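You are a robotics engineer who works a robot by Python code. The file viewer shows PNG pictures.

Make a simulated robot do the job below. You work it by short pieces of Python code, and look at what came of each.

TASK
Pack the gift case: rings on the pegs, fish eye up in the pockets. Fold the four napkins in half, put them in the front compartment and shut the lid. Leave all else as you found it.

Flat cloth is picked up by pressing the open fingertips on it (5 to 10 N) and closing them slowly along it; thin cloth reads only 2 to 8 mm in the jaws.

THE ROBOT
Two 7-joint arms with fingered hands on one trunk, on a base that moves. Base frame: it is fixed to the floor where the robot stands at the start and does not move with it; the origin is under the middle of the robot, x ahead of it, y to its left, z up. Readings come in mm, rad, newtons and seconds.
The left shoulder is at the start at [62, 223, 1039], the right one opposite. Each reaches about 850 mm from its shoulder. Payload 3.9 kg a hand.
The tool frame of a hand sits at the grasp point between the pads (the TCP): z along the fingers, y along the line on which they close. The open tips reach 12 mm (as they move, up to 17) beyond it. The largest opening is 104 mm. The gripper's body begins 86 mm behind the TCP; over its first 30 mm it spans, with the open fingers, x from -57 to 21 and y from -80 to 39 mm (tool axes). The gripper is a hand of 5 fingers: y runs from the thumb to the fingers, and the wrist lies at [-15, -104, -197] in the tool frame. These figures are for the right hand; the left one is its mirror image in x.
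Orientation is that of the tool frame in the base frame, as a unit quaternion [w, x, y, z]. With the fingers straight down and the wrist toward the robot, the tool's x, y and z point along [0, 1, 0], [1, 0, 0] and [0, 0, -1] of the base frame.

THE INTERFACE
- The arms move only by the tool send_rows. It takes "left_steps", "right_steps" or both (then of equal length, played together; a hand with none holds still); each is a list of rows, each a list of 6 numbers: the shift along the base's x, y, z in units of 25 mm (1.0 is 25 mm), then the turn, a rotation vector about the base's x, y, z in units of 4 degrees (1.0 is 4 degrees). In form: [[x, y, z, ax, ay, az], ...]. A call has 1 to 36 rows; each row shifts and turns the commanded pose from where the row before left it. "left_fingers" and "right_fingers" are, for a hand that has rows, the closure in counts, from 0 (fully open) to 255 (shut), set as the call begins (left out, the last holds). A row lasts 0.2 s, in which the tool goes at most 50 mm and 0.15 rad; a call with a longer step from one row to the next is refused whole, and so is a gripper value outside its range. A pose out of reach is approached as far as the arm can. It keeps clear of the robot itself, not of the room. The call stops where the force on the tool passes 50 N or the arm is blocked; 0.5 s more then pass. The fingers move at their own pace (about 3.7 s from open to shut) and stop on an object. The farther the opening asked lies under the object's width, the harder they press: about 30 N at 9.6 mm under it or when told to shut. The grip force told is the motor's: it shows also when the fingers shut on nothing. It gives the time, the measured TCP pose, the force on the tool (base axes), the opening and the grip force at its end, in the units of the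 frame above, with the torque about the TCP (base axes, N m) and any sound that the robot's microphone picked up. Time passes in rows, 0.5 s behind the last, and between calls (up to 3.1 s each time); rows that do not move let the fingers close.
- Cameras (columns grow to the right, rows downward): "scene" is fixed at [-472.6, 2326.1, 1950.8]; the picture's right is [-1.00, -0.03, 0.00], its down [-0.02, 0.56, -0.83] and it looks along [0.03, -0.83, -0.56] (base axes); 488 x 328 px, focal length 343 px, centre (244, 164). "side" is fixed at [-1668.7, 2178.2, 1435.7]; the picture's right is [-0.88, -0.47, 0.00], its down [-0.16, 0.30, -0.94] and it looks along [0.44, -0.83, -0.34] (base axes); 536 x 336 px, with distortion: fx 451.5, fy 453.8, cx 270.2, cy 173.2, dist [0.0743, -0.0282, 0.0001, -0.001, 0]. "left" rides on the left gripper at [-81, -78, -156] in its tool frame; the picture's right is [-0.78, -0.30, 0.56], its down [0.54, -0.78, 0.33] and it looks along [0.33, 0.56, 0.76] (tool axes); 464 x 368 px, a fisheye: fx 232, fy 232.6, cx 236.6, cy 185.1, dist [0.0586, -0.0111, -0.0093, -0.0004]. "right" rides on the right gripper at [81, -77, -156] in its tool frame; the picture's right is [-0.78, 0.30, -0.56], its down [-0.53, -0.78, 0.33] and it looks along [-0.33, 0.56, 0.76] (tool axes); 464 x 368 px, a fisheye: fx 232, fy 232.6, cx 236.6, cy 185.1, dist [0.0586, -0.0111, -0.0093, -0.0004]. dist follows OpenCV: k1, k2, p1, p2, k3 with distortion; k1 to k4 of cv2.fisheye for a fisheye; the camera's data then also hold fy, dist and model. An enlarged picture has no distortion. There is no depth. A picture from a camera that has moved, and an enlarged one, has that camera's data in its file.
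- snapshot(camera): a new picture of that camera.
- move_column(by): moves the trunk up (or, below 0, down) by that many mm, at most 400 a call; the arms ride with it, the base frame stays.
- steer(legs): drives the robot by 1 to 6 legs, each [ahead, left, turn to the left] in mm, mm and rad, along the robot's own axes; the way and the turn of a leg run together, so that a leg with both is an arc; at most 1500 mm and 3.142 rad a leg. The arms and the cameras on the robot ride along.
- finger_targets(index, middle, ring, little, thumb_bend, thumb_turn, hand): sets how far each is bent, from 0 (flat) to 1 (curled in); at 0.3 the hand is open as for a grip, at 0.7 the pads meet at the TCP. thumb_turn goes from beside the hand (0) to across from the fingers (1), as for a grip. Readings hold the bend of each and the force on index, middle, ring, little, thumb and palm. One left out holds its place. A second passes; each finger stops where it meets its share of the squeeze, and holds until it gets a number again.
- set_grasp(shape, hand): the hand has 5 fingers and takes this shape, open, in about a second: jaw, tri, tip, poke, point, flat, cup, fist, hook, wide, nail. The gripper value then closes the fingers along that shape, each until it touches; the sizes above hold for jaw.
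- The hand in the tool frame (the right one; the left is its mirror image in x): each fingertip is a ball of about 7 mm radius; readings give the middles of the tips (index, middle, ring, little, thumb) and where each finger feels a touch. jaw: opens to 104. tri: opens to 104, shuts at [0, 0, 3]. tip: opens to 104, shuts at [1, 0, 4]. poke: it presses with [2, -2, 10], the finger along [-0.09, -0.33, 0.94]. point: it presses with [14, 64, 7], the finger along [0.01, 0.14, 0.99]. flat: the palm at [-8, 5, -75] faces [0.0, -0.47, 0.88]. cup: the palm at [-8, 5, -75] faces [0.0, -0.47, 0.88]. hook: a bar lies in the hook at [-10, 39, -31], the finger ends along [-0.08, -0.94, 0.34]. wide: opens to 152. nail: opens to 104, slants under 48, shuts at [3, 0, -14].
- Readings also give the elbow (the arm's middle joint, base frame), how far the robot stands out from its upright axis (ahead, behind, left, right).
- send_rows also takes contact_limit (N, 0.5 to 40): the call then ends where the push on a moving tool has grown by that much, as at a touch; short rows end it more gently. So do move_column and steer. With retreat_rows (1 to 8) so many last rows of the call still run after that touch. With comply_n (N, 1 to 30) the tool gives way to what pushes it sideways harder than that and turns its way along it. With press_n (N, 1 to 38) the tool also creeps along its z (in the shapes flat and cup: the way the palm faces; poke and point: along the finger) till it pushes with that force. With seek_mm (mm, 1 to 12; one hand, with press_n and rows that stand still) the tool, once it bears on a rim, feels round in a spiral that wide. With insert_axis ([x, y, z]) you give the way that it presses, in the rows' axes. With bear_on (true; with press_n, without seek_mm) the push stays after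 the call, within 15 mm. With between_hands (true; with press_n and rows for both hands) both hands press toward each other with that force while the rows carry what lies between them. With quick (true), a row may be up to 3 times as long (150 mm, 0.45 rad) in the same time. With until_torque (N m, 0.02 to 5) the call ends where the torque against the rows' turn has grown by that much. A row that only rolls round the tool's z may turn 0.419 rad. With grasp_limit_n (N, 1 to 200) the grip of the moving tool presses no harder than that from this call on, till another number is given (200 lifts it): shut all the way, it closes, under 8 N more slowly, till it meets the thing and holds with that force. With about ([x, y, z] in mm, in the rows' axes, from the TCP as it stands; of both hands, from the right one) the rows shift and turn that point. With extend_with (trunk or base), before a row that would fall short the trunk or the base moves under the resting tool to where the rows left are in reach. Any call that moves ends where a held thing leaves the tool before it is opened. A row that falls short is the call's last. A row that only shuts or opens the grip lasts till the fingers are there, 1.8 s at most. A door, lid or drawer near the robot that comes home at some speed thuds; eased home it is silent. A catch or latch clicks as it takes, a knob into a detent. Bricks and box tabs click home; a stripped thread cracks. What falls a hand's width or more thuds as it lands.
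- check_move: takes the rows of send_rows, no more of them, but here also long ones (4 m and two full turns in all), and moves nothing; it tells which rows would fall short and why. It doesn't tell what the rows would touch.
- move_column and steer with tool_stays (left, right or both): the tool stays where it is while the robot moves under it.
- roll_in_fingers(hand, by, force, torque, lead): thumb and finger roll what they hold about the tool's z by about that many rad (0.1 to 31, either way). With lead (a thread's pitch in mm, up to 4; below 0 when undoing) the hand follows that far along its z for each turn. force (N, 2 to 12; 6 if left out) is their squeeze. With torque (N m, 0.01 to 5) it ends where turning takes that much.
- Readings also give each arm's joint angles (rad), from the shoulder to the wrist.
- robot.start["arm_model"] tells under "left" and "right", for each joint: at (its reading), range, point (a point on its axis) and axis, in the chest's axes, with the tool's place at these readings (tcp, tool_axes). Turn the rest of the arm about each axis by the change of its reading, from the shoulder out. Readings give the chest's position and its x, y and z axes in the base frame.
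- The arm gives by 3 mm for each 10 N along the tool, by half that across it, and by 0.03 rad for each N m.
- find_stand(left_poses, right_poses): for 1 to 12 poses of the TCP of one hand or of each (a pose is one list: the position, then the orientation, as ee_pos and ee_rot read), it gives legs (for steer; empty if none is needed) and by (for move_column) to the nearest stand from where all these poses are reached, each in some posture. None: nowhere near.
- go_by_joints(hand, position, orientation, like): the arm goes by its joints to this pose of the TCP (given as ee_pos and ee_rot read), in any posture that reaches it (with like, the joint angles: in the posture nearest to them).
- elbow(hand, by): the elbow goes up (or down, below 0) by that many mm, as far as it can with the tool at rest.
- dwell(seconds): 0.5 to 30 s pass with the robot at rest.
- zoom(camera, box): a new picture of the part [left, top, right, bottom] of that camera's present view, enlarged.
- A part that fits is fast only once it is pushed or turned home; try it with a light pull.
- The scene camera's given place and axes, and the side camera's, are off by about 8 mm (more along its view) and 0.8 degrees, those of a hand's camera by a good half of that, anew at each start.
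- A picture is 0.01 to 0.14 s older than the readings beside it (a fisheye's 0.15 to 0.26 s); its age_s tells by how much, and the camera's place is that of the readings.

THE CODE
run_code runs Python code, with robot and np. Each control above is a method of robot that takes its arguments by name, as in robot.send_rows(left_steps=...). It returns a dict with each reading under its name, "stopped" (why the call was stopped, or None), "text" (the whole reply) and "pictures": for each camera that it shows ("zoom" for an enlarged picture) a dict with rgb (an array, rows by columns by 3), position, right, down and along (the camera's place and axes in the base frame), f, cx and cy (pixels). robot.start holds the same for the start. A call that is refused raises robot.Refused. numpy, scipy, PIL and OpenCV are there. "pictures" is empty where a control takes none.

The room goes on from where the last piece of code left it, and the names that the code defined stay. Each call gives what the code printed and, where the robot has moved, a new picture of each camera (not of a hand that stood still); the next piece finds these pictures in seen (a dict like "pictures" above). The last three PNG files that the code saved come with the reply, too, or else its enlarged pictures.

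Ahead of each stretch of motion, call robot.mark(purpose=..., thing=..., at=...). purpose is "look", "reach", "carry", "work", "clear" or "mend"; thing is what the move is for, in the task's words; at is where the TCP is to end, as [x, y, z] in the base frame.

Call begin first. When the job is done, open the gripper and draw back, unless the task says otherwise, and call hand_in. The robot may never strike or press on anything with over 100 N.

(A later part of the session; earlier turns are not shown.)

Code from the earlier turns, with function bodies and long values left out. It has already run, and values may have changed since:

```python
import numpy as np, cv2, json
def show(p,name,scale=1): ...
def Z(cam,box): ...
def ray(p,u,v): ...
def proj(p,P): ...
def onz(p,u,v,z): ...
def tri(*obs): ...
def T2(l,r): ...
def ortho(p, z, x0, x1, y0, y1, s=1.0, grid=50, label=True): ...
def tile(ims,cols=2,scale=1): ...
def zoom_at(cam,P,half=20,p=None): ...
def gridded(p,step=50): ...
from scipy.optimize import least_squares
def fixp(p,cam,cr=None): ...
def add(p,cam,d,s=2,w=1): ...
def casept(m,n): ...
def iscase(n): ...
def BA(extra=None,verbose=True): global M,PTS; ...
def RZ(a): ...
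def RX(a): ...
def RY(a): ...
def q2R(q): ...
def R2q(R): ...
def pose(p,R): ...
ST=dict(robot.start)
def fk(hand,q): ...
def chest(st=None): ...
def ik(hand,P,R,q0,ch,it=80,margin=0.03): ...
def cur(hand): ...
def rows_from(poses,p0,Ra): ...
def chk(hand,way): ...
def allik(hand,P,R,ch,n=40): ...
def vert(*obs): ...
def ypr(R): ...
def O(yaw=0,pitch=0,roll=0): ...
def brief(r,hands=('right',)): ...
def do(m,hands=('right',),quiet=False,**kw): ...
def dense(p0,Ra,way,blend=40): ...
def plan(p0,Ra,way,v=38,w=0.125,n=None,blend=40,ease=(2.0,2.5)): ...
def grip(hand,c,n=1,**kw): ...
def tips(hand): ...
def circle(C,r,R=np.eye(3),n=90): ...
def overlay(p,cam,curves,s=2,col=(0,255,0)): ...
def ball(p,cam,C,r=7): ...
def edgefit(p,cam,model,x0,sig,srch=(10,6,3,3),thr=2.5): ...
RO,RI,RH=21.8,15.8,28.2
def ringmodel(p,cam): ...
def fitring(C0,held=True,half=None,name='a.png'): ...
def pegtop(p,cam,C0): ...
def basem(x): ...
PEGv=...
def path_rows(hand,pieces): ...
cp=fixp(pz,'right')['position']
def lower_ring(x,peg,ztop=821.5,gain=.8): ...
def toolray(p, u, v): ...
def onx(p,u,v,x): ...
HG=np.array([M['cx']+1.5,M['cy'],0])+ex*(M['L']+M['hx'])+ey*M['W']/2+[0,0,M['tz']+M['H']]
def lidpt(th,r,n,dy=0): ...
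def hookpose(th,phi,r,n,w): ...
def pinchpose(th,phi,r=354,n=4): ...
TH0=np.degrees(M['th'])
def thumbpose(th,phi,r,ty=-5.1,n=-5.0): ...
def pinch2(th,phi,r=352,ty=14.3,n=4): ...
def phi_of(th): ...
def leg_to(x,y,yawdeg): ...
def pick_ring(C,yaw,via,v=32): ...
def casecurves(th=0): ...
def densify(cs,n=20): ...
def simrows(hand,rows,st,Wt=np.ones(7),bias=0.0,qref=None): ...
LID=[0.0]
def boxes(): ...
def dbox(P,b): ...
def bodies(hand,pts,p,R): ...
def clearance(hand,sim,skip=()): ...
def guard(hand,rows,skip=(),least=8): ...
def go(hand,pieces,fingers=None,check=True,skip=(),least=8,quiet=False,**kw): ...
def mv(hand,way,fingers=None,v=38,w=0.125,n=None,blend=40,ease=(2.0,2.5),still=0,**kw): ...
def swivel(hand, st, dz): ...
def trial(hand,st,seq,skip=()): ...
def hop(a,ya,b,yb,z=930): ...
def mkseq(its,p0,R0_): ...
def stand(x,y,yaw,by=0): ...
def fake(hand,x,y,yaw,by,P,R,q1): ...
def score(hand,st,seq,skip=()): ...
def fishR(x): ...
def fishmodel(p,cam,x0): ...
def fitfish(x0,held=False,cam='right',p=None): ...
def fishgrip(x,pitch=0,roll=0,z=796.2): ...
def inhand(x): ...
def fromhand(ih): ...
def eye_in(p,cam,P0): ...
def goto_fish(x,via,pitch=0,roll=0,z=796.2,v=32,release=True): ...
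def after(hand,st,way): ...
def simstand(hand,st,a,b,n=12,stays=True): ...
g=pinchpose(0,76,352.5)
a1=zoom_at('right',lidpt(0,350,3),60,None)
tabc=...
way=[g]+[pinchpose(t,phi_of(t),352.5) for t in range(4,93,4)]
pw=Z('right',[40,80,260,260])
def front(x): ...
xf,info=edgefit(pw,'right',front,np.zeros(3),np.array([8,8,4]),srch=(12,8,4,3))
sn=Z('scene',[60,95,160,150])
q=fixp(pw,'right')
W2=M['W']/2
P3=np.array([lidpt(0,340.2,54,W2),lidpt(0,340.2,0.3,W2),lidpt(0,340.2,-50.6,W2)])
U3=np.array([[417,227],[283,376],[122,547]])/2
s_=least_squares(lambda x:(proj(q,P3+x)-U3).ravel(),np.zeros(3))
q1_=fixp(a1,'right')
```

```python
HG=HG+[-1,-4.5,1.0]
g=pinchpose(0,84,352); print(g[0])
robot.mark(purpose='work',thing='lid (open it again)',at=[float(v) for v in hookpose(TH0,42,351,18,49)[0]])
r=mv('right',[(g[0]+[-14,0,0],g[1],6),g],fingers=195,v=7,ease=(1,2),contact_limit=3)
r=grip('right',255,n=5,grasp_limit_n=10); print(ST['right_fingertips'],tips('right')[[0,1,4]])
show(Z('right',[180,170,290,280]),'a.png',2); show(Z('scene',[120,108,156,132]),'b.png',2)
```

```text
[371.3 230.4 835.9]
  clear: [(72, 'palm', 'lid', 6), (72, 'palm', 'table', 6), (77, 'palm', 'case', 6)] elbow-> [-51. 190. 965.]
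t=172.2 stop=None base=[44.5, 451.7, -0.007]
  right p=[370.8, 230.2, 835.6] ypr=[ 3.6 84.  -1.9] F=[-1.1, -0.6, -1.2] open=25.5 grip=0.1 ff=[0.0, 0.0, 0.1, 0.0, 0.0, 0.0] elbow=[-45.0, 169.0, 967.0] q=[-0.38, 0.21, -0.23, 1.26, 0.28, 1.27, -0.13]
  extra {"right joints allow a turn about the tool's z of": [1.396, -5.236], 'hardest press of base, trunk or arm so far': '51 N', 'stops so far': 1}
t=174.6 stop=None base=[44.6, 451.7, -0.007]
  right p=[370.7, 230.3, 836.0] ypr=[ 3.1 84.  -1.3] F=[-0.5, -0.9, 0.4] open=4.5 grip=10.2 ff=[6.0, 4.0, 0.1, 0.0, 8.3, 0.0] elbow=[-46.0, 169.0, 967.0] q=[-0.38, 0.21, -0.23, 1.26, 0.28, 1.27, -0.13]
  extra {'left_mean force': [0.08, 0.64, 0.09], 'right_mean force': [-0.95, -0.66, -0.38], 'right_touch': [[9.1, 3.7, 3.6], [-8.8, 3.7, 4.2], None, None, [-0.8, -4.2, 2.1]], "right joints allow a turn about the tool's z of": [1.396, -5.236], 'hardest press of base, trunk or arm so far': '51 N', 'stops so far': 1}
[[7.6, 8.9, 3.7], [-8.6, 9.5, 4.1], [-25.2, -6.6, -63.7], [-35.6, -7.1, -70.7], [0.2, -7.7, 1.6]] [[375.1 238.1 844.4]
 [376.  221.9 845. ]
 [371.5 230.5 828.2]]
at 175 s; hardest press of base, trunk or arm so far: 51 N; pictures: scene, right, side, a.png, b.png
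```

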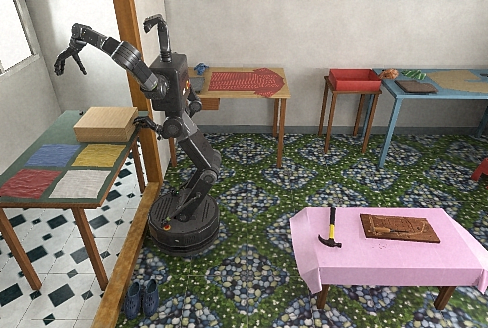

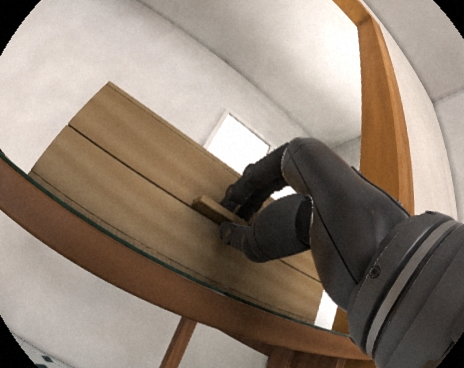

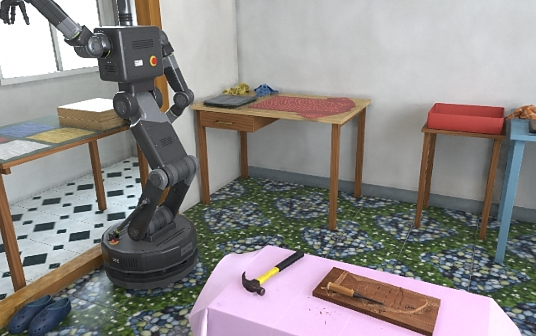

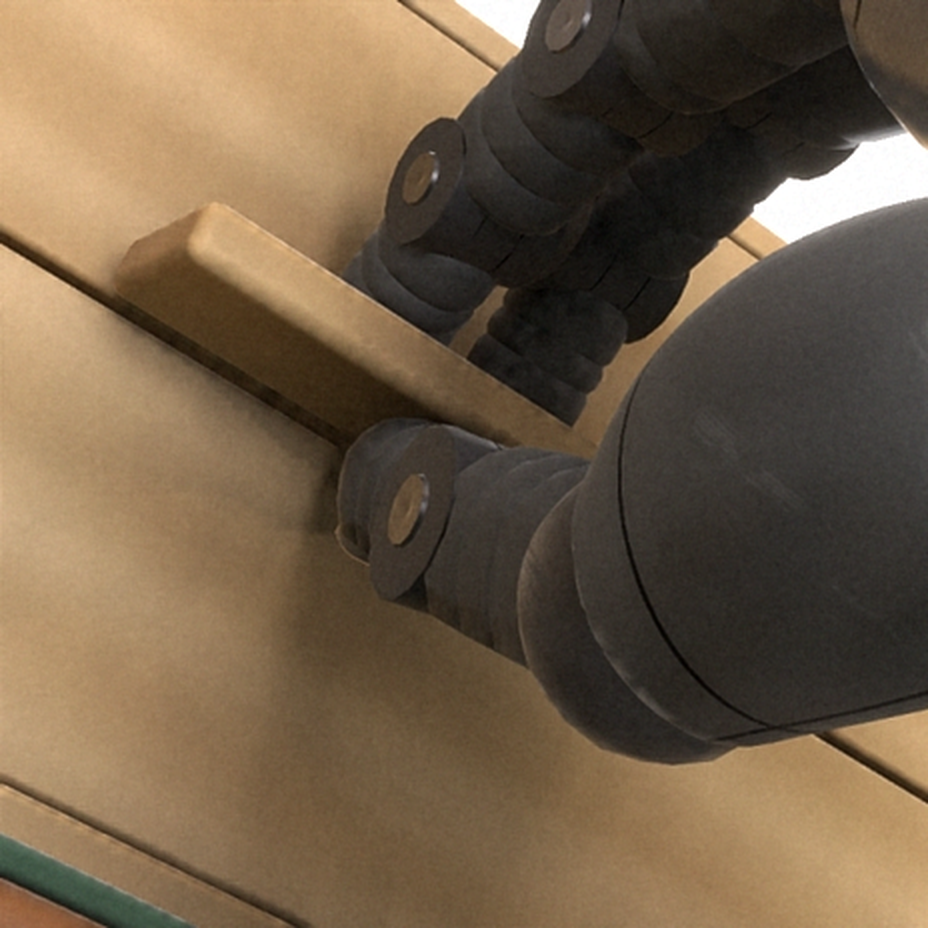

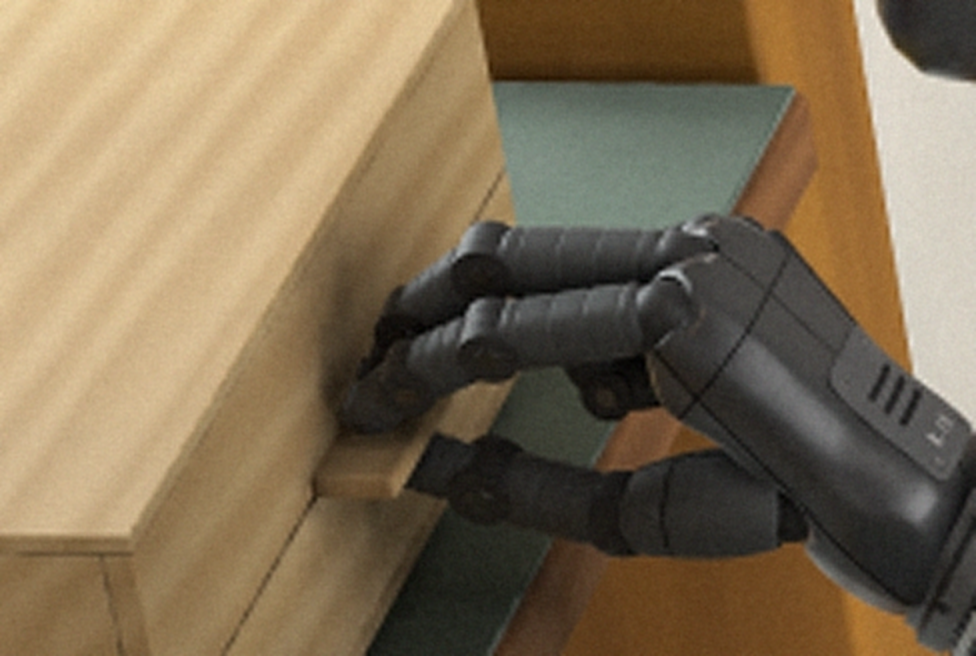

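```python
def phi_of(th): return float(np.interp(th,[0,15,45,61,92],[84,80,61,43,14]))
r=mv('right',[pinchpose(t,phi_of(t),351.5) for t in (2,4)],v=6,ease=(1.5,.5),contact_limit=14)
assert r['right_finger forces'][4]>3 and not r['stopped']
r=mv('right',[pinchpose(t,phi_of(t),351) for t in range(8,93,4)],v=24,w=.07,ease=(2,3),skip=('lid',))
print(ST['right_fingertips'])
show(Z('right',[180,170,290,280]),'a.png',2)
```

```text
clear: [(70, 'palm', 'lid', 4), (73, 'palm', 'table', 0), (78, 'palm', 'case', 0)] elbow-> [-64. 164. 974.]
t=176.1 stop=None base=[44.5, 451.7, -0.007]
  right p=[372.1, 230.1, 859.5] ypr=[-1.  82.8  2.7] F=[-3.8, 0.4, -4.0] open=4.0 grip=10.3 ff=[3.9, 3.1, 0.0, 0.0, 9.9, 0.1] elbow=[-63.0, 163.0, 975.0] q=[-0.44, 0.22, -0.21, 1.41, 0.3, 1.16, -0.15]
  extra {'right_touch': [[9.5, 3.6, 3.8], [-8.0, 2.5, 4.2], None, None, [1.0, -4.2, 1.7]], "right joints allow a turn about the tool's z of": [1.222, -5.061], 'hardest press of base, trunk or arm so far': '51 N', 'stops so far': 1}
  clear: [(88, 'palm', 'case', 0), (90, 'palm', 'table', 0), (98, 'wrist', 'table', 0)] elbow-> [ 360.  255. 1160.]
t=181.8 stop=None base=[44.5, 451.7, -0.007]
  right p=[745.0, 242.7, 1183.6] ypr=[ 1.9 13.8 -0.2] F=[0.2, 2.2, -1.4] open=5.5 grip=9.9 ff=[6.2, 4.2, 0.1, 0.0, 9.4, 0.0] elbow=[359.0, 165.0, 1169.0] q=[1.18, 0.22, -0.33, 1.18, 0.32, -1.4, 0.19]
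  extra {'right_touch': [[8.6, 4.8, 3.5], [-8.0, 4.9, 1.9], None, None, [1.3, -2.8, 3.1]], "right joints allow a turn about the tool's z of": [1.396, -1.047], 'hardest press of base, trunk or arm so far': '51 N', 'stops so far': 1}
[[8.4, 8.9, 4.0], [-8.1, 9.6, 3.8], [-25.8, -5.1, -65.3], [-36.5, -5.8, -71.5], [0.9, -8.2, 2.2]]
at 182 s; hardest press of base, trunk or arm so far: 51 N; pictures: scene, right, left, side, a.png
```

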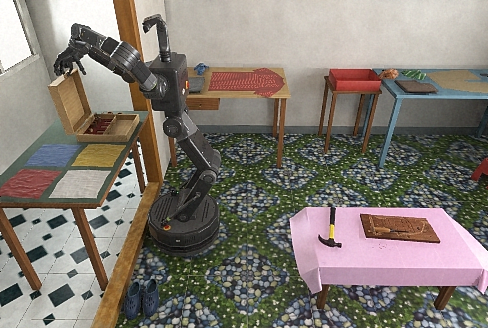

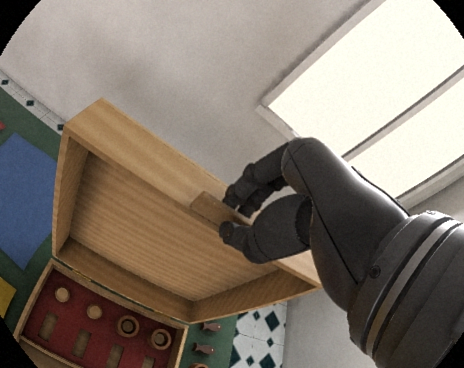

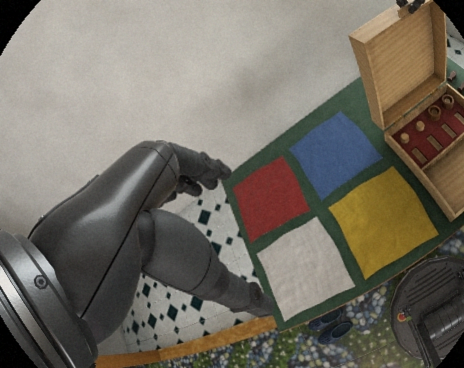

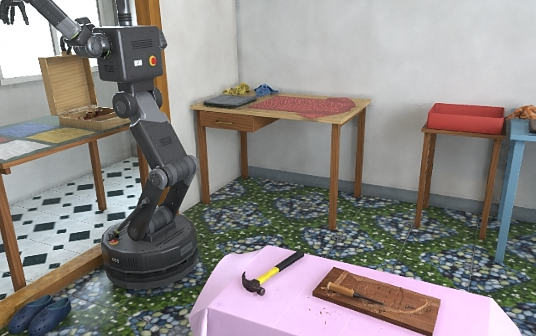

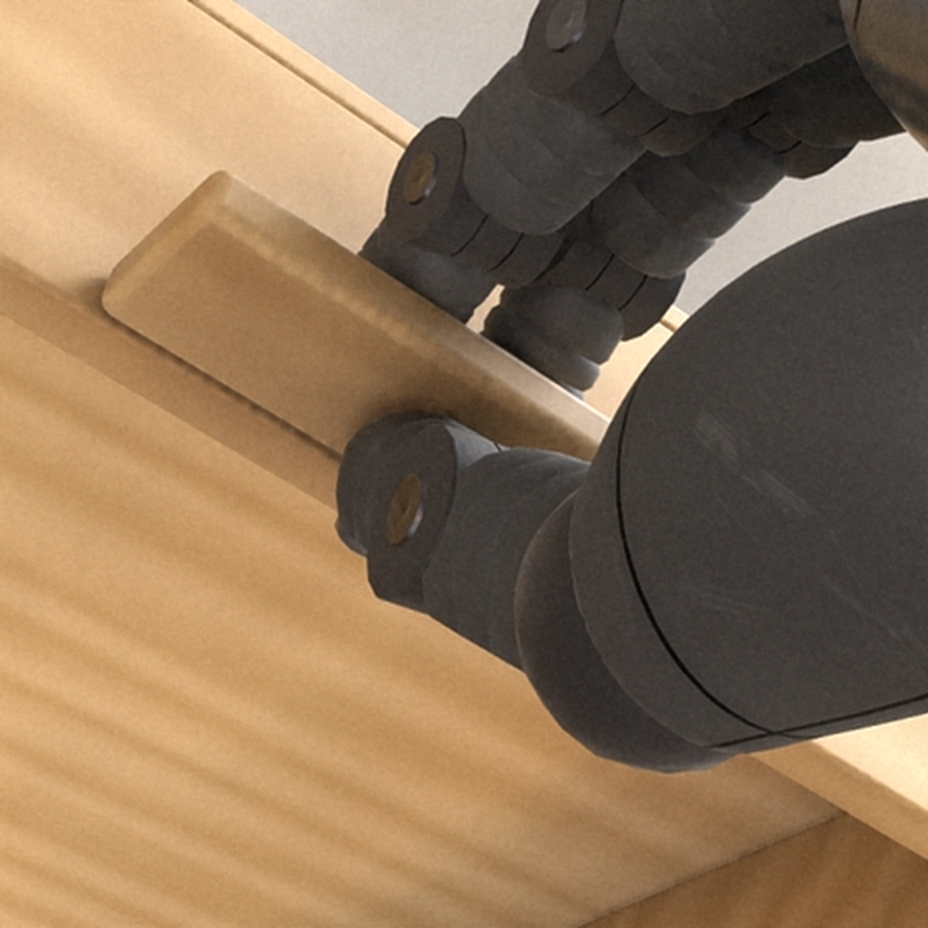

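```python
r=go('right',[([hookpose(95.5,17,350.5,13,49)],dict(n=8,ease=(.5,.5))),
  ([hookpose(t,float(np.interp(t,[95.5,111,115.2],[17,37,42])),350.5,float(np.interp(t,[95,115],[13,17])),49) for t in (99,103,107,111,115.2)]+[hookpose(TH0,42,351,23,49)],dict(v=13,ease=(1.5,5)))],fingers=135,skip=('lid',))
show(Z('scene',[25,55,85,95]),'b.png',2)
```

```text
clear: [(187, 'elbow', 'post', 7), (199, 'upper', 'post', 7), (209, 'fore', 'post', 7)] elbow-> [ 362.  199. 1157.]
t=186.4 stop=None base=[44.5, 451.7, -0.007]
  right p=[869.2, 244.8, 1123.2] ypr=[ 1.8 42.2  0.1] F=[1.5, -0.4, 2.2] open=48.2 grip=0.0 ff=[3.1, 0.0, 0.0, 0.1, 0.0, 0.0] elbow=[360.0, 191.0, 1157.0] q=[1.15, 0.14, -0.4, 0.68, 0.18, -0.4, 0.25]
  extra {'right_touch': [[9.8, 33.1, -14.0], None, None, None, None], "right joints allow a turn about the tool's z of": [0.873, 0.0], 'hardest press of base, trunk or arm so far': '51 N', 'stops so far': 1}
at 186 s; hardest press of base, trunk or arm so far: 51 N; pictures: scene, right, side, b.png
```

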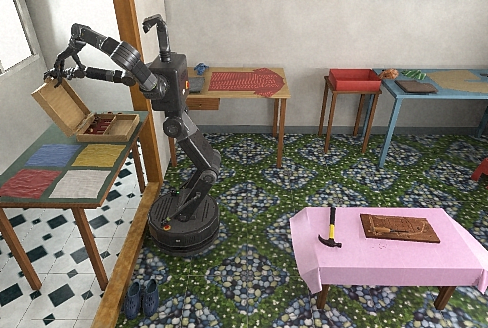

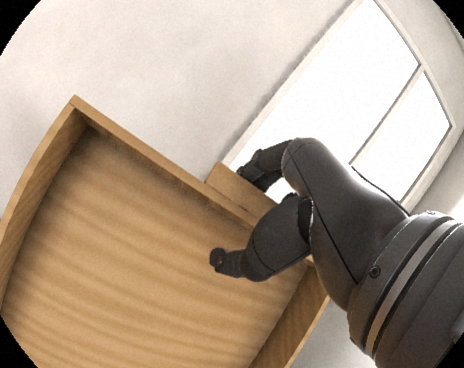

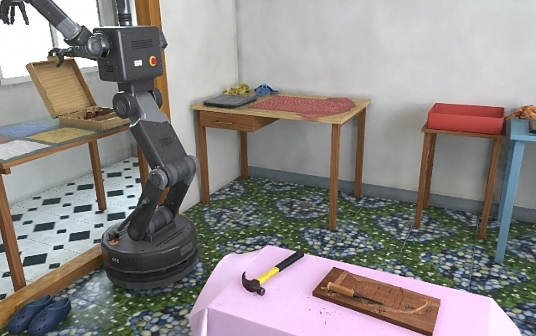

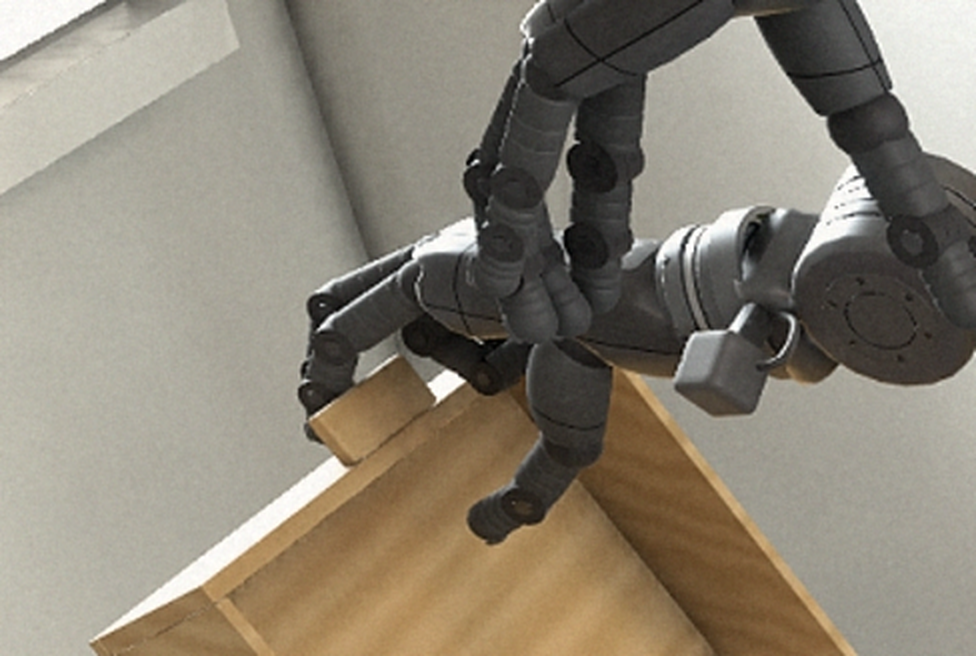

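```python
LID[0]=TH0
robot.mark(purpose='reach',thing='fourth ring',at=[555.,24.,803.])
r=mv('right',[hookpose(TH0,42,380,24,49)+(8,),hookpose(TH0,40,384,-65,49)+(35,),([575,45,1095],O(0))],v=34,ease=(5,2.5),fingers=113,skip=('lid',))
r=do('move_column',by=-200,hands=('right','left')); assert not r['stopped']
xa,info,pz,m=fitring(np.array([555,24,808.3]),held=False); print(xa,info); i1=overlay(pz,'right',m(xa),1)
xb_,info,pz,m=fitring(np.array([636,15,808.3]),held=False); print(xb_,info); i2=overlay(pz,'right',m(xb_),1)
show(tile([i1,i2]),'a.png')
pp=Z('right',[5,10,150,140])
for i in (2,1): print(i,pegtop(pp,'right',PEGv[i]+[1,-3,0]))
```

```text
clear: [(67, 'fore', 'post', 16), (78, 'wrist', 'post', 16), (102, 'elbow', 'post', 13)] elbow-> [ 229.    3. 1112.]
t=190.3 stop=None base=[44.6, 451.7, -0.007]
  right p=[574.5, 42.0, 1094.5] ypr=[-0.2 -0.2 -0.2] F=[-0.2, -0.2, 0.2] open=56.5 grip=0.0 ff=[0.0, 0.0, 0.1, 0.0, 0.1, 0.1] elbow=[227.0, 1.0, 1114.0] q=[0.74, 0.78, -0.14, 1.63, 0.79, -1.61, 0.14]
  extra {"right joints allow a turn about the tool's z of": [1.047, -1.745], 'hardest press of base, trunk or arm so far': '51 N', 'stops so far': 1}
t=193.4 stop=None base=[44.6, 451.7, -0.007]
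  right p=[573.7, 42.4, 896.1] ypr=[-0.1  0.  -0.2] F=[-0.2, -0.3, 0.2] open=56.5 grip=0.1 ff=[0.1, 0.0, 0.1, 0.0, 0.0, 0.1] elbow=[234.0, -25.0, 910.0] q=[0.78, 0.9, -0.09, 1.8, 0.89, -1.63, 0.23]
  left p=[437.2, 718.0, 1168.5] ypr=[-0.2  0.4 -0.2] F=[0.4, 0.9, -0.1] open=103.5 grip=0.0 ff=[0.0, 0.1, 0.0, 0.1, 0.1, 0.0] elbow=[101.0, 917.0, 1289.0] q=[0.22, 2.29, 0.61, 1.96, 2.09, -1.27, 0.73]
  extra {'hardest press of base, trunk or arm so far': '51 N', 'stops so far': 1}
[553.4  23.9 808.3  -0.   -0. ] (151, 160, 0.25)
[634.7  12.4 808.3  -0.   -0. ] (160, 160, 0.25)
2 (array([675.7, 278.6, 810. ,  11. ]), (58, 60, 0.24))
1 (array([672.9, 350.7, 810. ,  11.1]), (60, 60, 0.24))
at 193 s; hardest press of base, trunk or arm so far: 51 N; pictures: scene, right, left, side, a.png
```

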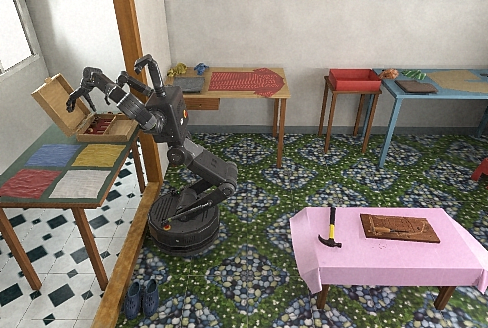

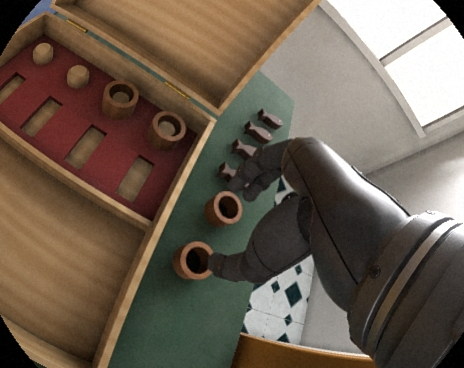

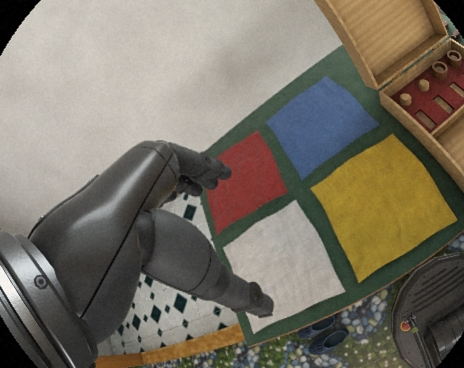

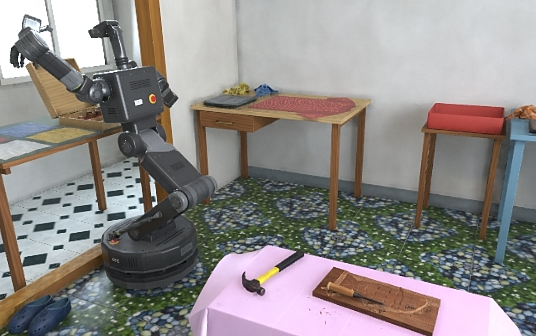

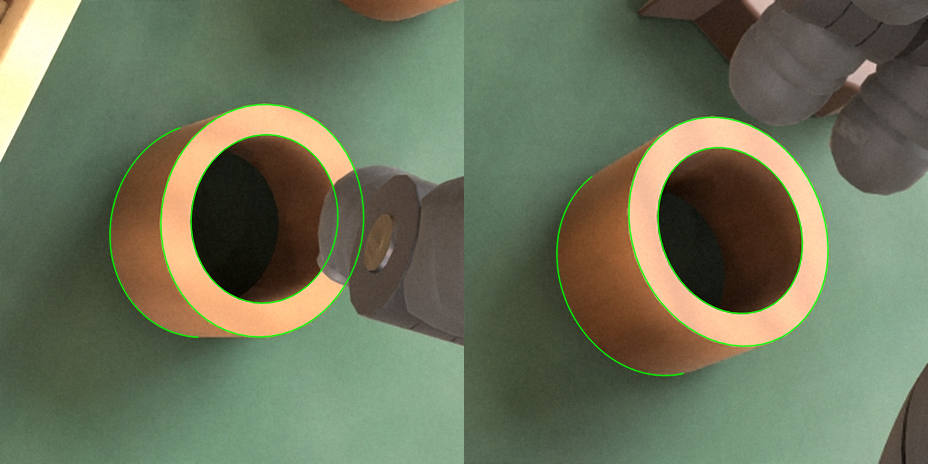

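```python
PEGv[2]=np.array([675.7,278.6,810]); PEGv[1]=np.array([672.9,350.7,810])
rits=[('peg1',[672,351,822],O(55)),('ringS1',[635,12,803],O(0)),('peg2',[675,279,816],O(75))]
seq=[('ringS2',[([553,24,850],O(0)),([553,24,803],O(0))])]
p0,R0_=[553,24,803],O(0)
for nm,P,R in rits: seq.append((nm,hop(p0,R0_,P,R,888))); p0,R0_=P,R
for dz in (0,110):
    print(dz); _=trial('right',swivel('right',ST,dz) if dz else ST,seq)
```

```text
0
  ringS2  err  0 [0.44, 0.9, 0.03, 1.82, 0.86, -1.4, 0.17] [175. -27. 874.] [(46, 'fore', 'post', 3), (56, 'palm', 'case', 5)]
  peg1    err  0 [1.13, 0.3, -0.58, 1.28, 1.01, -1.43, -0.44] [370. 141. 903.] [(5, 'elbow', 'case', 18), (17, 'upper', 'case', 18)]
  ringS1  err  0 [0.79, 0.82, -0.22, 1.46, 0.83, -1.33, 0.07] [247.  -8. 894.] [(8, 'elbow', 'case', 0), (20, 'upper', 'case', 0)]
  peg2    err  0 [1.21, 0.36, -0.53, 1.02, 1.24, -1.57, -0.99] [376. 121. 929.] [(15, 'palm', 'lid', 17), (29, 'elbow', 'case', 17)]
110
  ringS2  err  0 [0.97, 1.38, -0.92, 1.82, 1.13, -0.93, 0.5] [ 163.  -89. 1019.] [(29, 'fore', 'post', 3), (56, 'palm', 'case', 5)]
  peg1    err  0 [1.32, 0.48, -1.01, 1.28, 1.32, -1.19, -0.33] [377.  93. 958.] [(19, 'palm', 'lid', 18), (29, 'fore', 'post', 1)]
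  ringS1  err  0 [1.1, 1.11, -0.9, 1.46, 1.13, -1.02, 0.29] [233. -58. 983.] [(14, 'fore', 'post', 15), (22, 'palm', 'lid', 0)]
  peg2    err  0 [1.35, 0.5, -0.94, 1.02, 1.58, -1.37, -0.96] [376.  85. 968.] [(14, 'fore', 'post', 1), (15, 'palm', 'lid', 17)]
at 193 s; hardest press of base, trunk or arm so far: 51 N; pictures: none, as the robot has not moved
```

```python
r=do('elbow',hand='right',by=70)
def pick_ring(C,yaw,via,v=32,z=802.7,c=113,hold=0):
    R=O(yaw); T=np.array([C[0],C[1],z])+R@[0,.5,0]
    go('right',([('hold',hold)] if hold else [])+[(via+[(T+[0,0,35],R,12),(T,R)],dict(v=v,ease=(2,4)))],fingers=c)
    x,info,pz,m=fitring(np.array([C[0],C[1],808.3]),held=False); print('ring',x,info)
    assert np.linalg.norm(x[:2]-cur('right')[0][:2])<4.5 and info[0]>100
    r=grip('right',185,n=4,grasp_limit_n=10,quiet=True); print('held',r['right_opening'],r['right_finger forces'])
    assert 33<r['right_opening']<41
    p,R=cur('right'); return R.T@(x[:3]-p)
def ring_over(off,peg,yaw,name):
    global cp
    p,R=cur('right'); Rp=O(yaw); Tp=peg+[0,0,RH+13]-Rp@off
    robot.mark(purpose='carry',thing=name,at=[float(v) for v in Tp-[0,0,28]])
    mv('right',[([p[0]+2,p[1]+4,890],R,35),([Tp[0]-5,Tp[1]-5,890],O(yaw-3),25),(Tp,Rp)],v=34)
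    p,R=cur('right'); x,info,pz,m=fitring(p+R@off); print(x,info,'in tool',R.T@(x[:3]-p))
    cp=fixp(pz,'right')['position']
    xb,ib=edgefit(pz,'right',basem,np.r_[peg-[0,0,18],15],np.array([4,4,.02,.05]),srch=(14,8,4,3)); print('peg',xb,ib)
    show(overlay(pz,'right',m(x)+basem(xb)),'a.png'); return x,xb
off=pick_ring(xa,0,[],v=20,z=805.5)
x,xb=ring_over(off,PEGv[1],49,'fourth ring')
```

```text
t=194.5 stop=None base=[44.5, 451.7, -0.007]
  right p=[574.1, 42.2, 894.8] ypr=[-0.1 -0.1 -0.2] F=[-0.3, -0.4, 0.1] open=56.5 grip=0.0 ff=[0.1, 0.1, 0.1, 0.0, 0.0, 0.1] elbow=[206.0, -67.0, 979.0] q=[0.93, 1.17, -0.46, 1.8, 1.1, -1.38, 0.39]
  extra {'hardest press of base, trunk or arm so far': '51 N', 'stops so far': 1}
  clear: [(31, 'fore', 'post', 4), (57, 'wrist', 'post', 7), (58, 'palm', 'case', 7)] elbow-> [161. -81. 978.]
t=197.2 stop=None base=[44.5, 451.7, -0.007]
  right p=[553.0, 25.1, 806.2] ypr=[ 0.  -0.1  0.4] F=[-0.5, 0.0, 0.0] open=56.5 grip=0.0 ff=[0.0, 0.1, 0.0, 0.1, 0.0, 0.1] elbow=[160.0, -80.0, 978.0] q=[0.62, 1.27, -0.44, 1.82, 1.08, -1.07, 0.42]
  extra {"right joints allow a turn about the tool's z of": [2.793, -2.967], 'hardest press of base, trunk or arm so far': '51 N', 'stops so far': 1}
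ring [554.2  24.5 808.3  -0.   -0. ] (155, 160, 0.26)
held 36.8 [4.1, 5.2, 0.0, 0.1, 9.2, 0.0]
  clear: [(32, 'fore', 'post', 0), (32, 'palm', 'lid', 15), (38, 'elbow', 'case', 15)] elbow-> [376. 109. 937.]
t=203.2 stop=None base=[44.5, 451.7, -0.007]
  right p=[670.8, 349.8, 848.7] ypr=[48.9  0.  -0.4] F=[-0.3, -0.1, 0.1] open=36.8 grip=10.2 ff=[3.9, 5.2, 0.0, 0.1, 9.2, 0.1] elbow=[374.0, 108.0, 937.0] q=[1.24, 0.42, -0.78, 1.36, 1.1, -1.35, -0.21]
  extra {'right_touch': [[7.8, 20.8, 4.2], [-8.5, 20.6, 3.6], None, None, [-1.3, -22.7, 2.6]], "right joints allow a turn about the tool's z of": [2.618, -1.047], 'hardest press of base, trunk or arm so far': '51 N', 'stops so far': 1}
[672.3 349.7 851.3  -0.7  -1.9] (143, 160, 0.25) in tool [-1.2  0.9 -2.6]
peg [673.  350.7 792.   15. ] (40, 40, 0.23)
at 203 s; hardest press of base, trunk or arm so far: 51 N; pictures: scene, right, side, a.png
```

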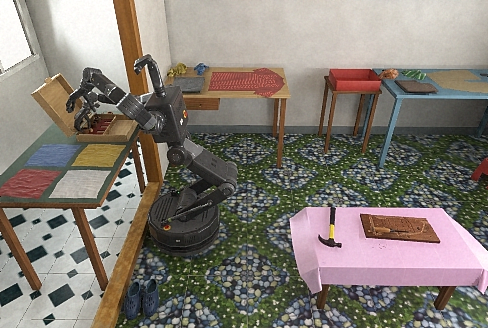

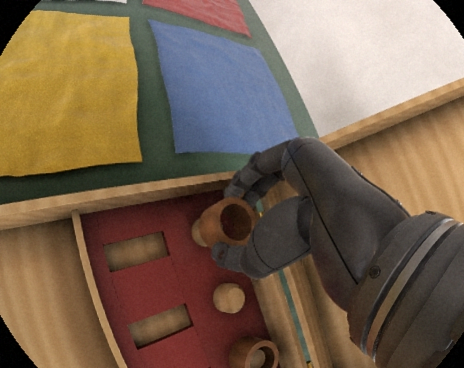

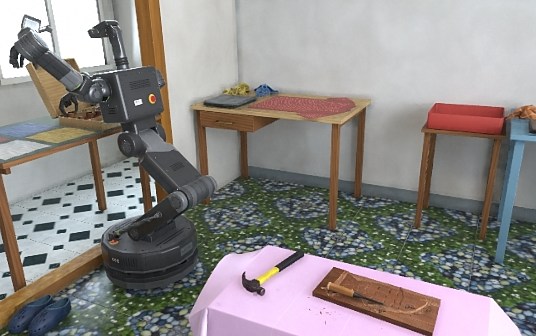

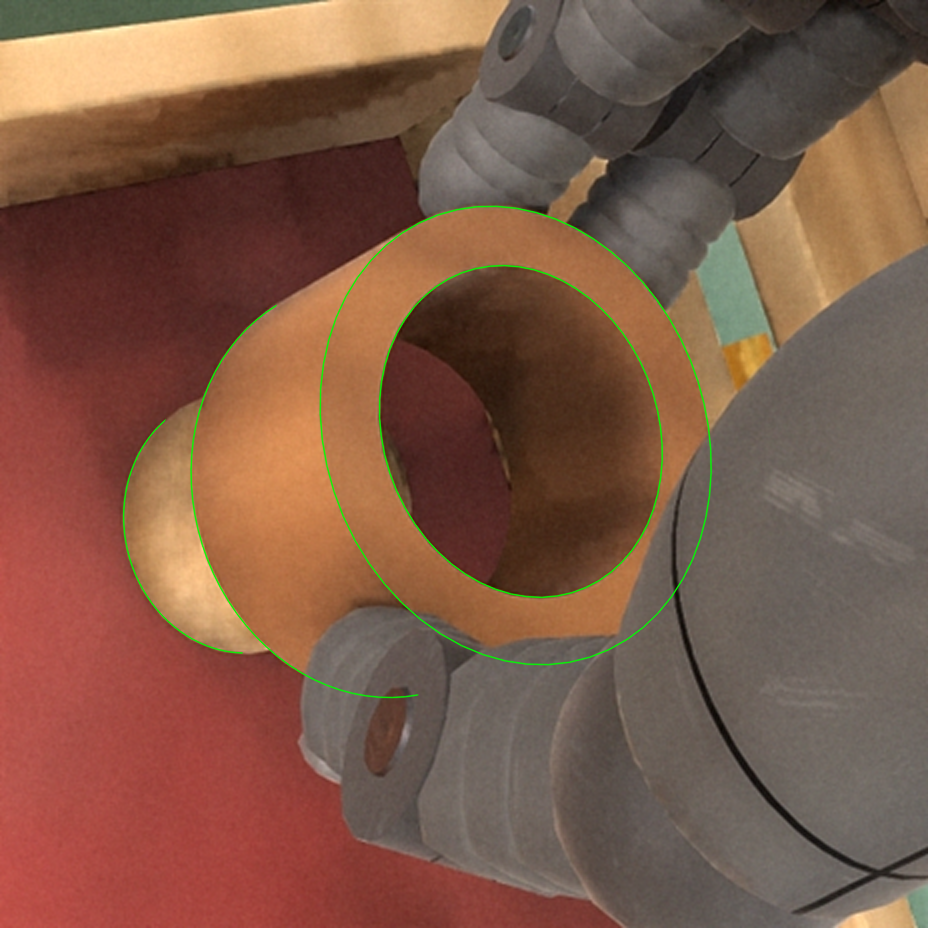

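```python
Lp=Z('right',[85,215,215,365])
r=lower_ring(x,xb,ztop=828.5)
p,R=cur('right'); x,info,pz,m=fitring(p+R@np.array([-1.2,.9,-2.6])); print(x,info)
assert x[2]<832 and np.linalg.norm(x[:2]-xb[:2])<2.5
robot.mark(purpose='clear',thing='fourth ring',at=[float(p[0]-6),float(p[1]-10),880.])
r=go('right',[([(p+[-1.8,-1.8,0.5],R)],dict(n=1)),('hold',2),([(p+[-2,-2,22],R,10),(p+[-8,-12,52],R)],dict(v=18,ease=(2,1)))],fingers=144,quiet=True)
x,info,pz,m=fitring(PEGv[1]+[0,0,10.5]); print('on peg',x,info); show(overlay(pz,'right',m(x)),'b.png')
assert x[2]<825
robot.mark(purpose='reach',thing='third ring',at=[635.,12.,803.])
off=pick_ring(xb_,0,[([638,25,882],O(3),40)],v=36,z=803.5,c=118)
x,xb=ring_over(off,PEGv[2],75,'third ring')
```

```text
clear: [(20, 'palm', 'lid', 5), (29, 'elbow', 'case', 5), (41, 'upper', 'case', 5)] elbow-> [373. 112. 928.]
t=205.0 stop=stopped in row 6 (right hand): the force on the tool changed by as much as was asked; the commanded pose now lies on the row's line, as far along as the tool got base=[44.5, 451.7, -0.007]
  right p=[671.2, 350.8, 832.0] ypr=[49.  -0.7  1.3] F=[-1.9, 0.0, 0.8] open=36.5 grip=10.2 ff=[4.0, 7.3, 0.0, 0.0, 9.4, 0.1] elbow=[373.0, 112.0, 931.0] q=[1.22, 0.41, -0.78, 1.32, 1.12, -1.34, -0.23]
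  extra {'right_touch': [[7.9, 20.0, 3.6], [-7.4, 21.0, 4.3], None, None, [-0.1, -21.5, 3.3]], "right joints allow a turn about the tool's z of": [2.618, -1.047], 'hardest press of base, trunk or arm so far': '51 N', 'stops so far': 1, 'stopped in row 6 (right hand)': "the force on the tool changed by as much as was asked; the commanded pose now lies on the row's line, as far along as the tool got"}
[672.9 350.6 834.3   0.1  -0.1] (143, 160, 0.23)
Traceback (most recent call last):
  File "code74", line 5, in <module>
    assert x[2]<832 and np.linalg.norm(x[:2]-xb[:2])<2.5
           ^^^^^^^^^^^^^^^^^^^^^^^^^^^^^^^^^^^^^^^^^^^^^
AssertionError
at 205 s; hardest press of base, trunk or arm so far: 51 N; pictures: scene, right, side, 313_zoom.png, 317_zoom.png
```

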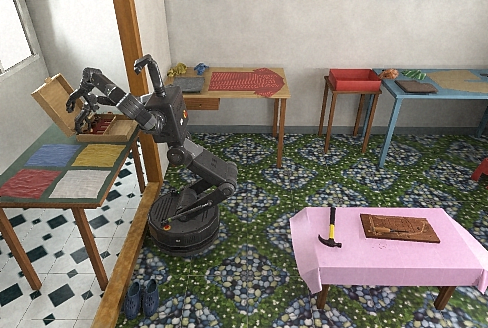

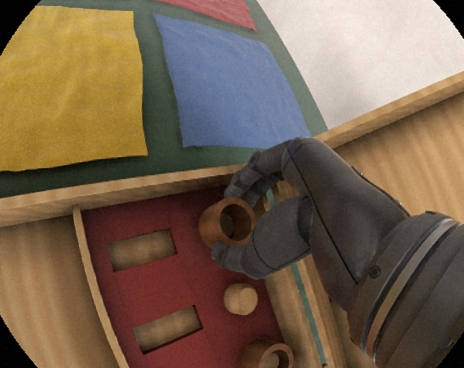

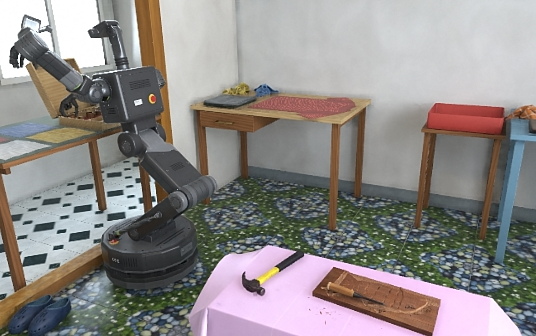

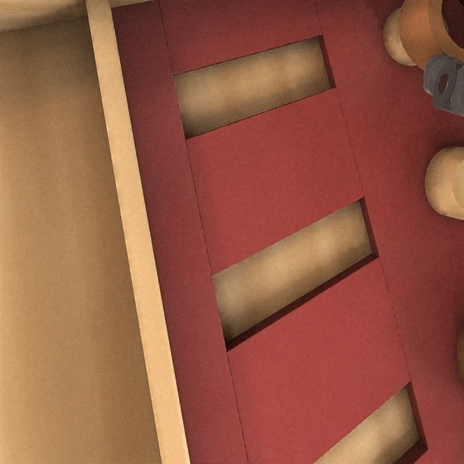

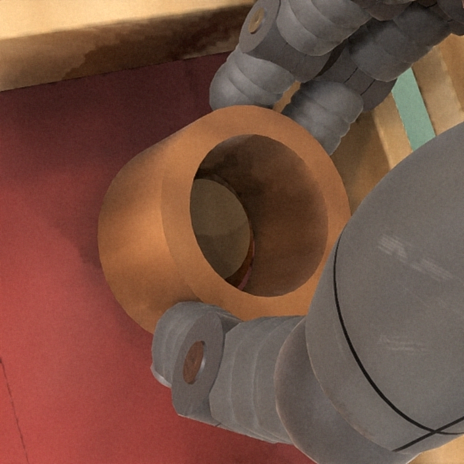

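```python
p,R=cur('right'); R2=RZ(7)@R; C_=x[:3]; p2=C_+RZ(7)@(p-C_)
r=mv('right',[(p2+[0,0,-1],R2,1),(p2+[0,0,-6],R2)],v=3,w=.06,ease=(1,1),contact_limit=3.5)
p,R=cur('right'); x,info,pz,m=fitring(p+R@np.array([-1.2,.9,-2.6])); print(x,info); show(overlay(pz,'right',m(x)),'a.png')
```

```text
clear: [(18, 'palm', 'lid', 4), (32, 'elbow', 'case', 0), (44, 'upper', 'case', 0)] elbow-> [377. 117. 932.]
t=206.4 stop=None base=[44.6, 451.7, -0.007]
  right p=[671.2, 350.7, 826.5] ypr=[55.8 -0.8  1.2] F=[-0.9, -0.5, 0.8] open=38.0 grip=6.9 ff=[2.9, 4.6, 0.1, 0.1, 6.7, 0.1] elbow=[376.0, 117.0, 933.0] q=[1.23, 0.39, -0.78, 1.26, 1.19, -1.35, -0.39]
  extra {'right_touch': [[7.0, 19.3, 3.6], [-7.7, 20.8, 3.5], None, None, [0.1, -21.7, 3.7]], "right joints allow a turn about the tool's z of": [2.793, -0.873], 'hardest press of base, trunk or arm so far': '51 N', 'stops so far': 1}
[672.8 351.  828.8   0.5   1.3] (143, 160, 0.24)
at 206 s; hardest press of base, trunk or arm so far: 51 N; pictures: scene, right, side, a.png
```

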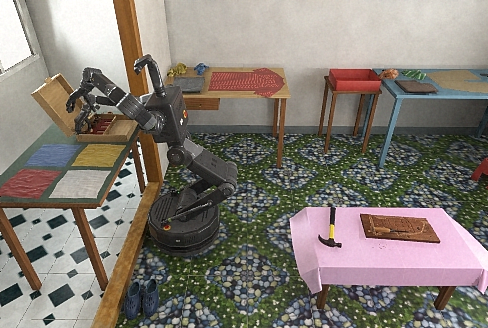

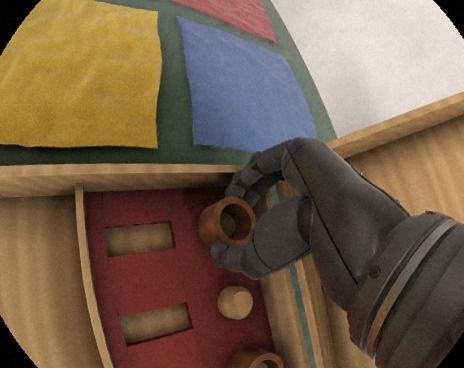

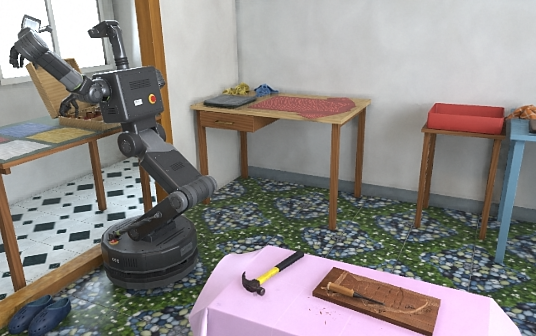

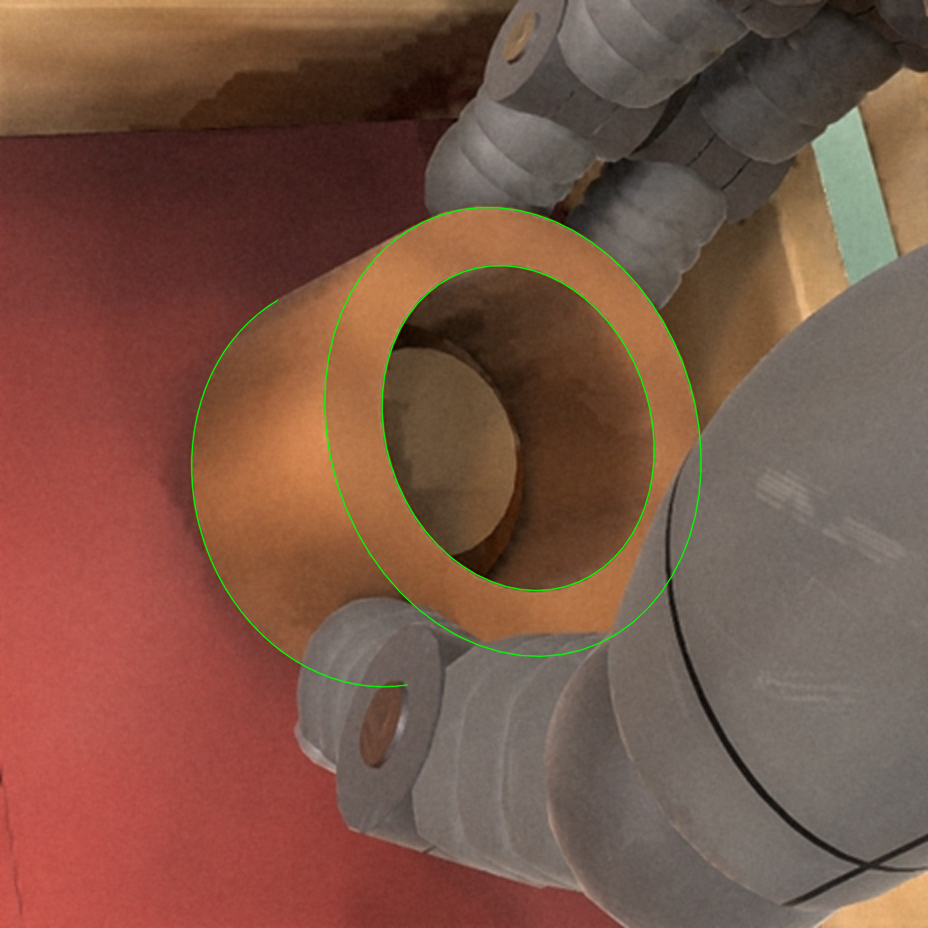

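```python
p,R=cur('right')
robot.mark(purpose='clear',thing='fourth ring',at=[float(p[0]-6),float(p[1]-10),880.])
r=go('right',[([(p+[-1.4,-2.0,0.5],R)],dict(n=1)),('hold',2),([(p+[-1.6,-2.2,22],R,10),(p+[-8,-14,52],O(52))],dict(v=18,ease=(2,1)))],fingers=143,quiet=True)
x,info,pz,m=fitring(PEGv[1]+[0,0,10.5]); print('on peg',x,info); show(overlay(pz,'right',m(x)),'b.png')
assert x[2]<825
robot.mark(purpose='reach',thing='third ring',at=[635.,12.,803.])
off=pick_ring(xb_,0,[([638,25,882],O(3),40)],v=36,z=803.5,c=118)
x,xb=ring_over(off,PEGv[2],77,'third ring')
```

```text
clear: [(20, 'palm', 'lid', 0), (32, 'elbow', 'case', 2), (44, 'upper', 'case', 2)] elbow-> [377. 100. 949.]
on peg [671.9 350.1 824.6   0.1  -0.2] (158, 160, 0.24)
  clear: [(25, 'fore', 'post', 10), (48, 'elbow', 'case', 0), (50, 'elbow', 'post', 6)] elbow-> [237. -39. 938.]
t=212.4 stop=None base=[44.5, 451.7, -0.007]
  right p=[635.5, 13.3, 802.6] ypr=[-0.2  0.1  0.2] F=[-0.4, -0.3, 0.4] open=53.5 grip=0.0 ff=[0.1, 0.0, 0.0, 0.0, 0.0, 0.0] elbow=[236.0, -38.0, 937.0] q=[0.89, 0.99, -0.51, 1.47, 0.99, -1.18, 0.2]
  extra {"right joints allow a turn about the tool's z of": [2.443, -1.396], 'hardest press of base, trunk or arm so far': '51 N', 'stops so far': 1}
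ring [636.   13.9 807.6  -0.   -0. ] (154, 160, 0.25)
held 38.0 [2.6, 3.6, 0.0, 0.1, 6.4, 0.1]
  clear: [(25, 'fore', 'post', 1), (27, 'palm', 'lid', 16), (47, 'elbow', 'post', 7)] elbow-> [384. 104. 961.]
t=218.4 stop=None base=[44.6, 451.7, -0.007]
  right p=[676.8, 277.1, 846.8] ypr=[76.8  0.  -0.3] F=[-0.3, -0.2, 0.1] open=38.2 grip=7.2 ff=[2.8, 3.7, 0.1, 0.1, 6.4, 0.1] elbow=[382.0, 104.0, 960.0] q=[1.32, 0.43, -0.69, 1.02, 1.4, -1.54, -0.97]
  extra {'right_touch': [[6.9, 21.3, 3.6], [-7.9, 22.4, 3.8], None, None, [-2.3, -21.2, 3.2]], "right joints allow a turn about the tool's z of": [3.316, -0.524], 'hardest press of base, trunk or arm so far': '51 N', 'stops so far': 1}
[679.  278.6 853.1   0.1  -0.3] (143, 160, 0.24) in tool [-1.8  2.  -6.3]
peg [675.9 280.3 792.   15. ] (40, 40, 0.13)
at 218 s; hardest press of base, trunk or arm so far: 51 N; pictures: scene, right, side, b.png, a.png
```

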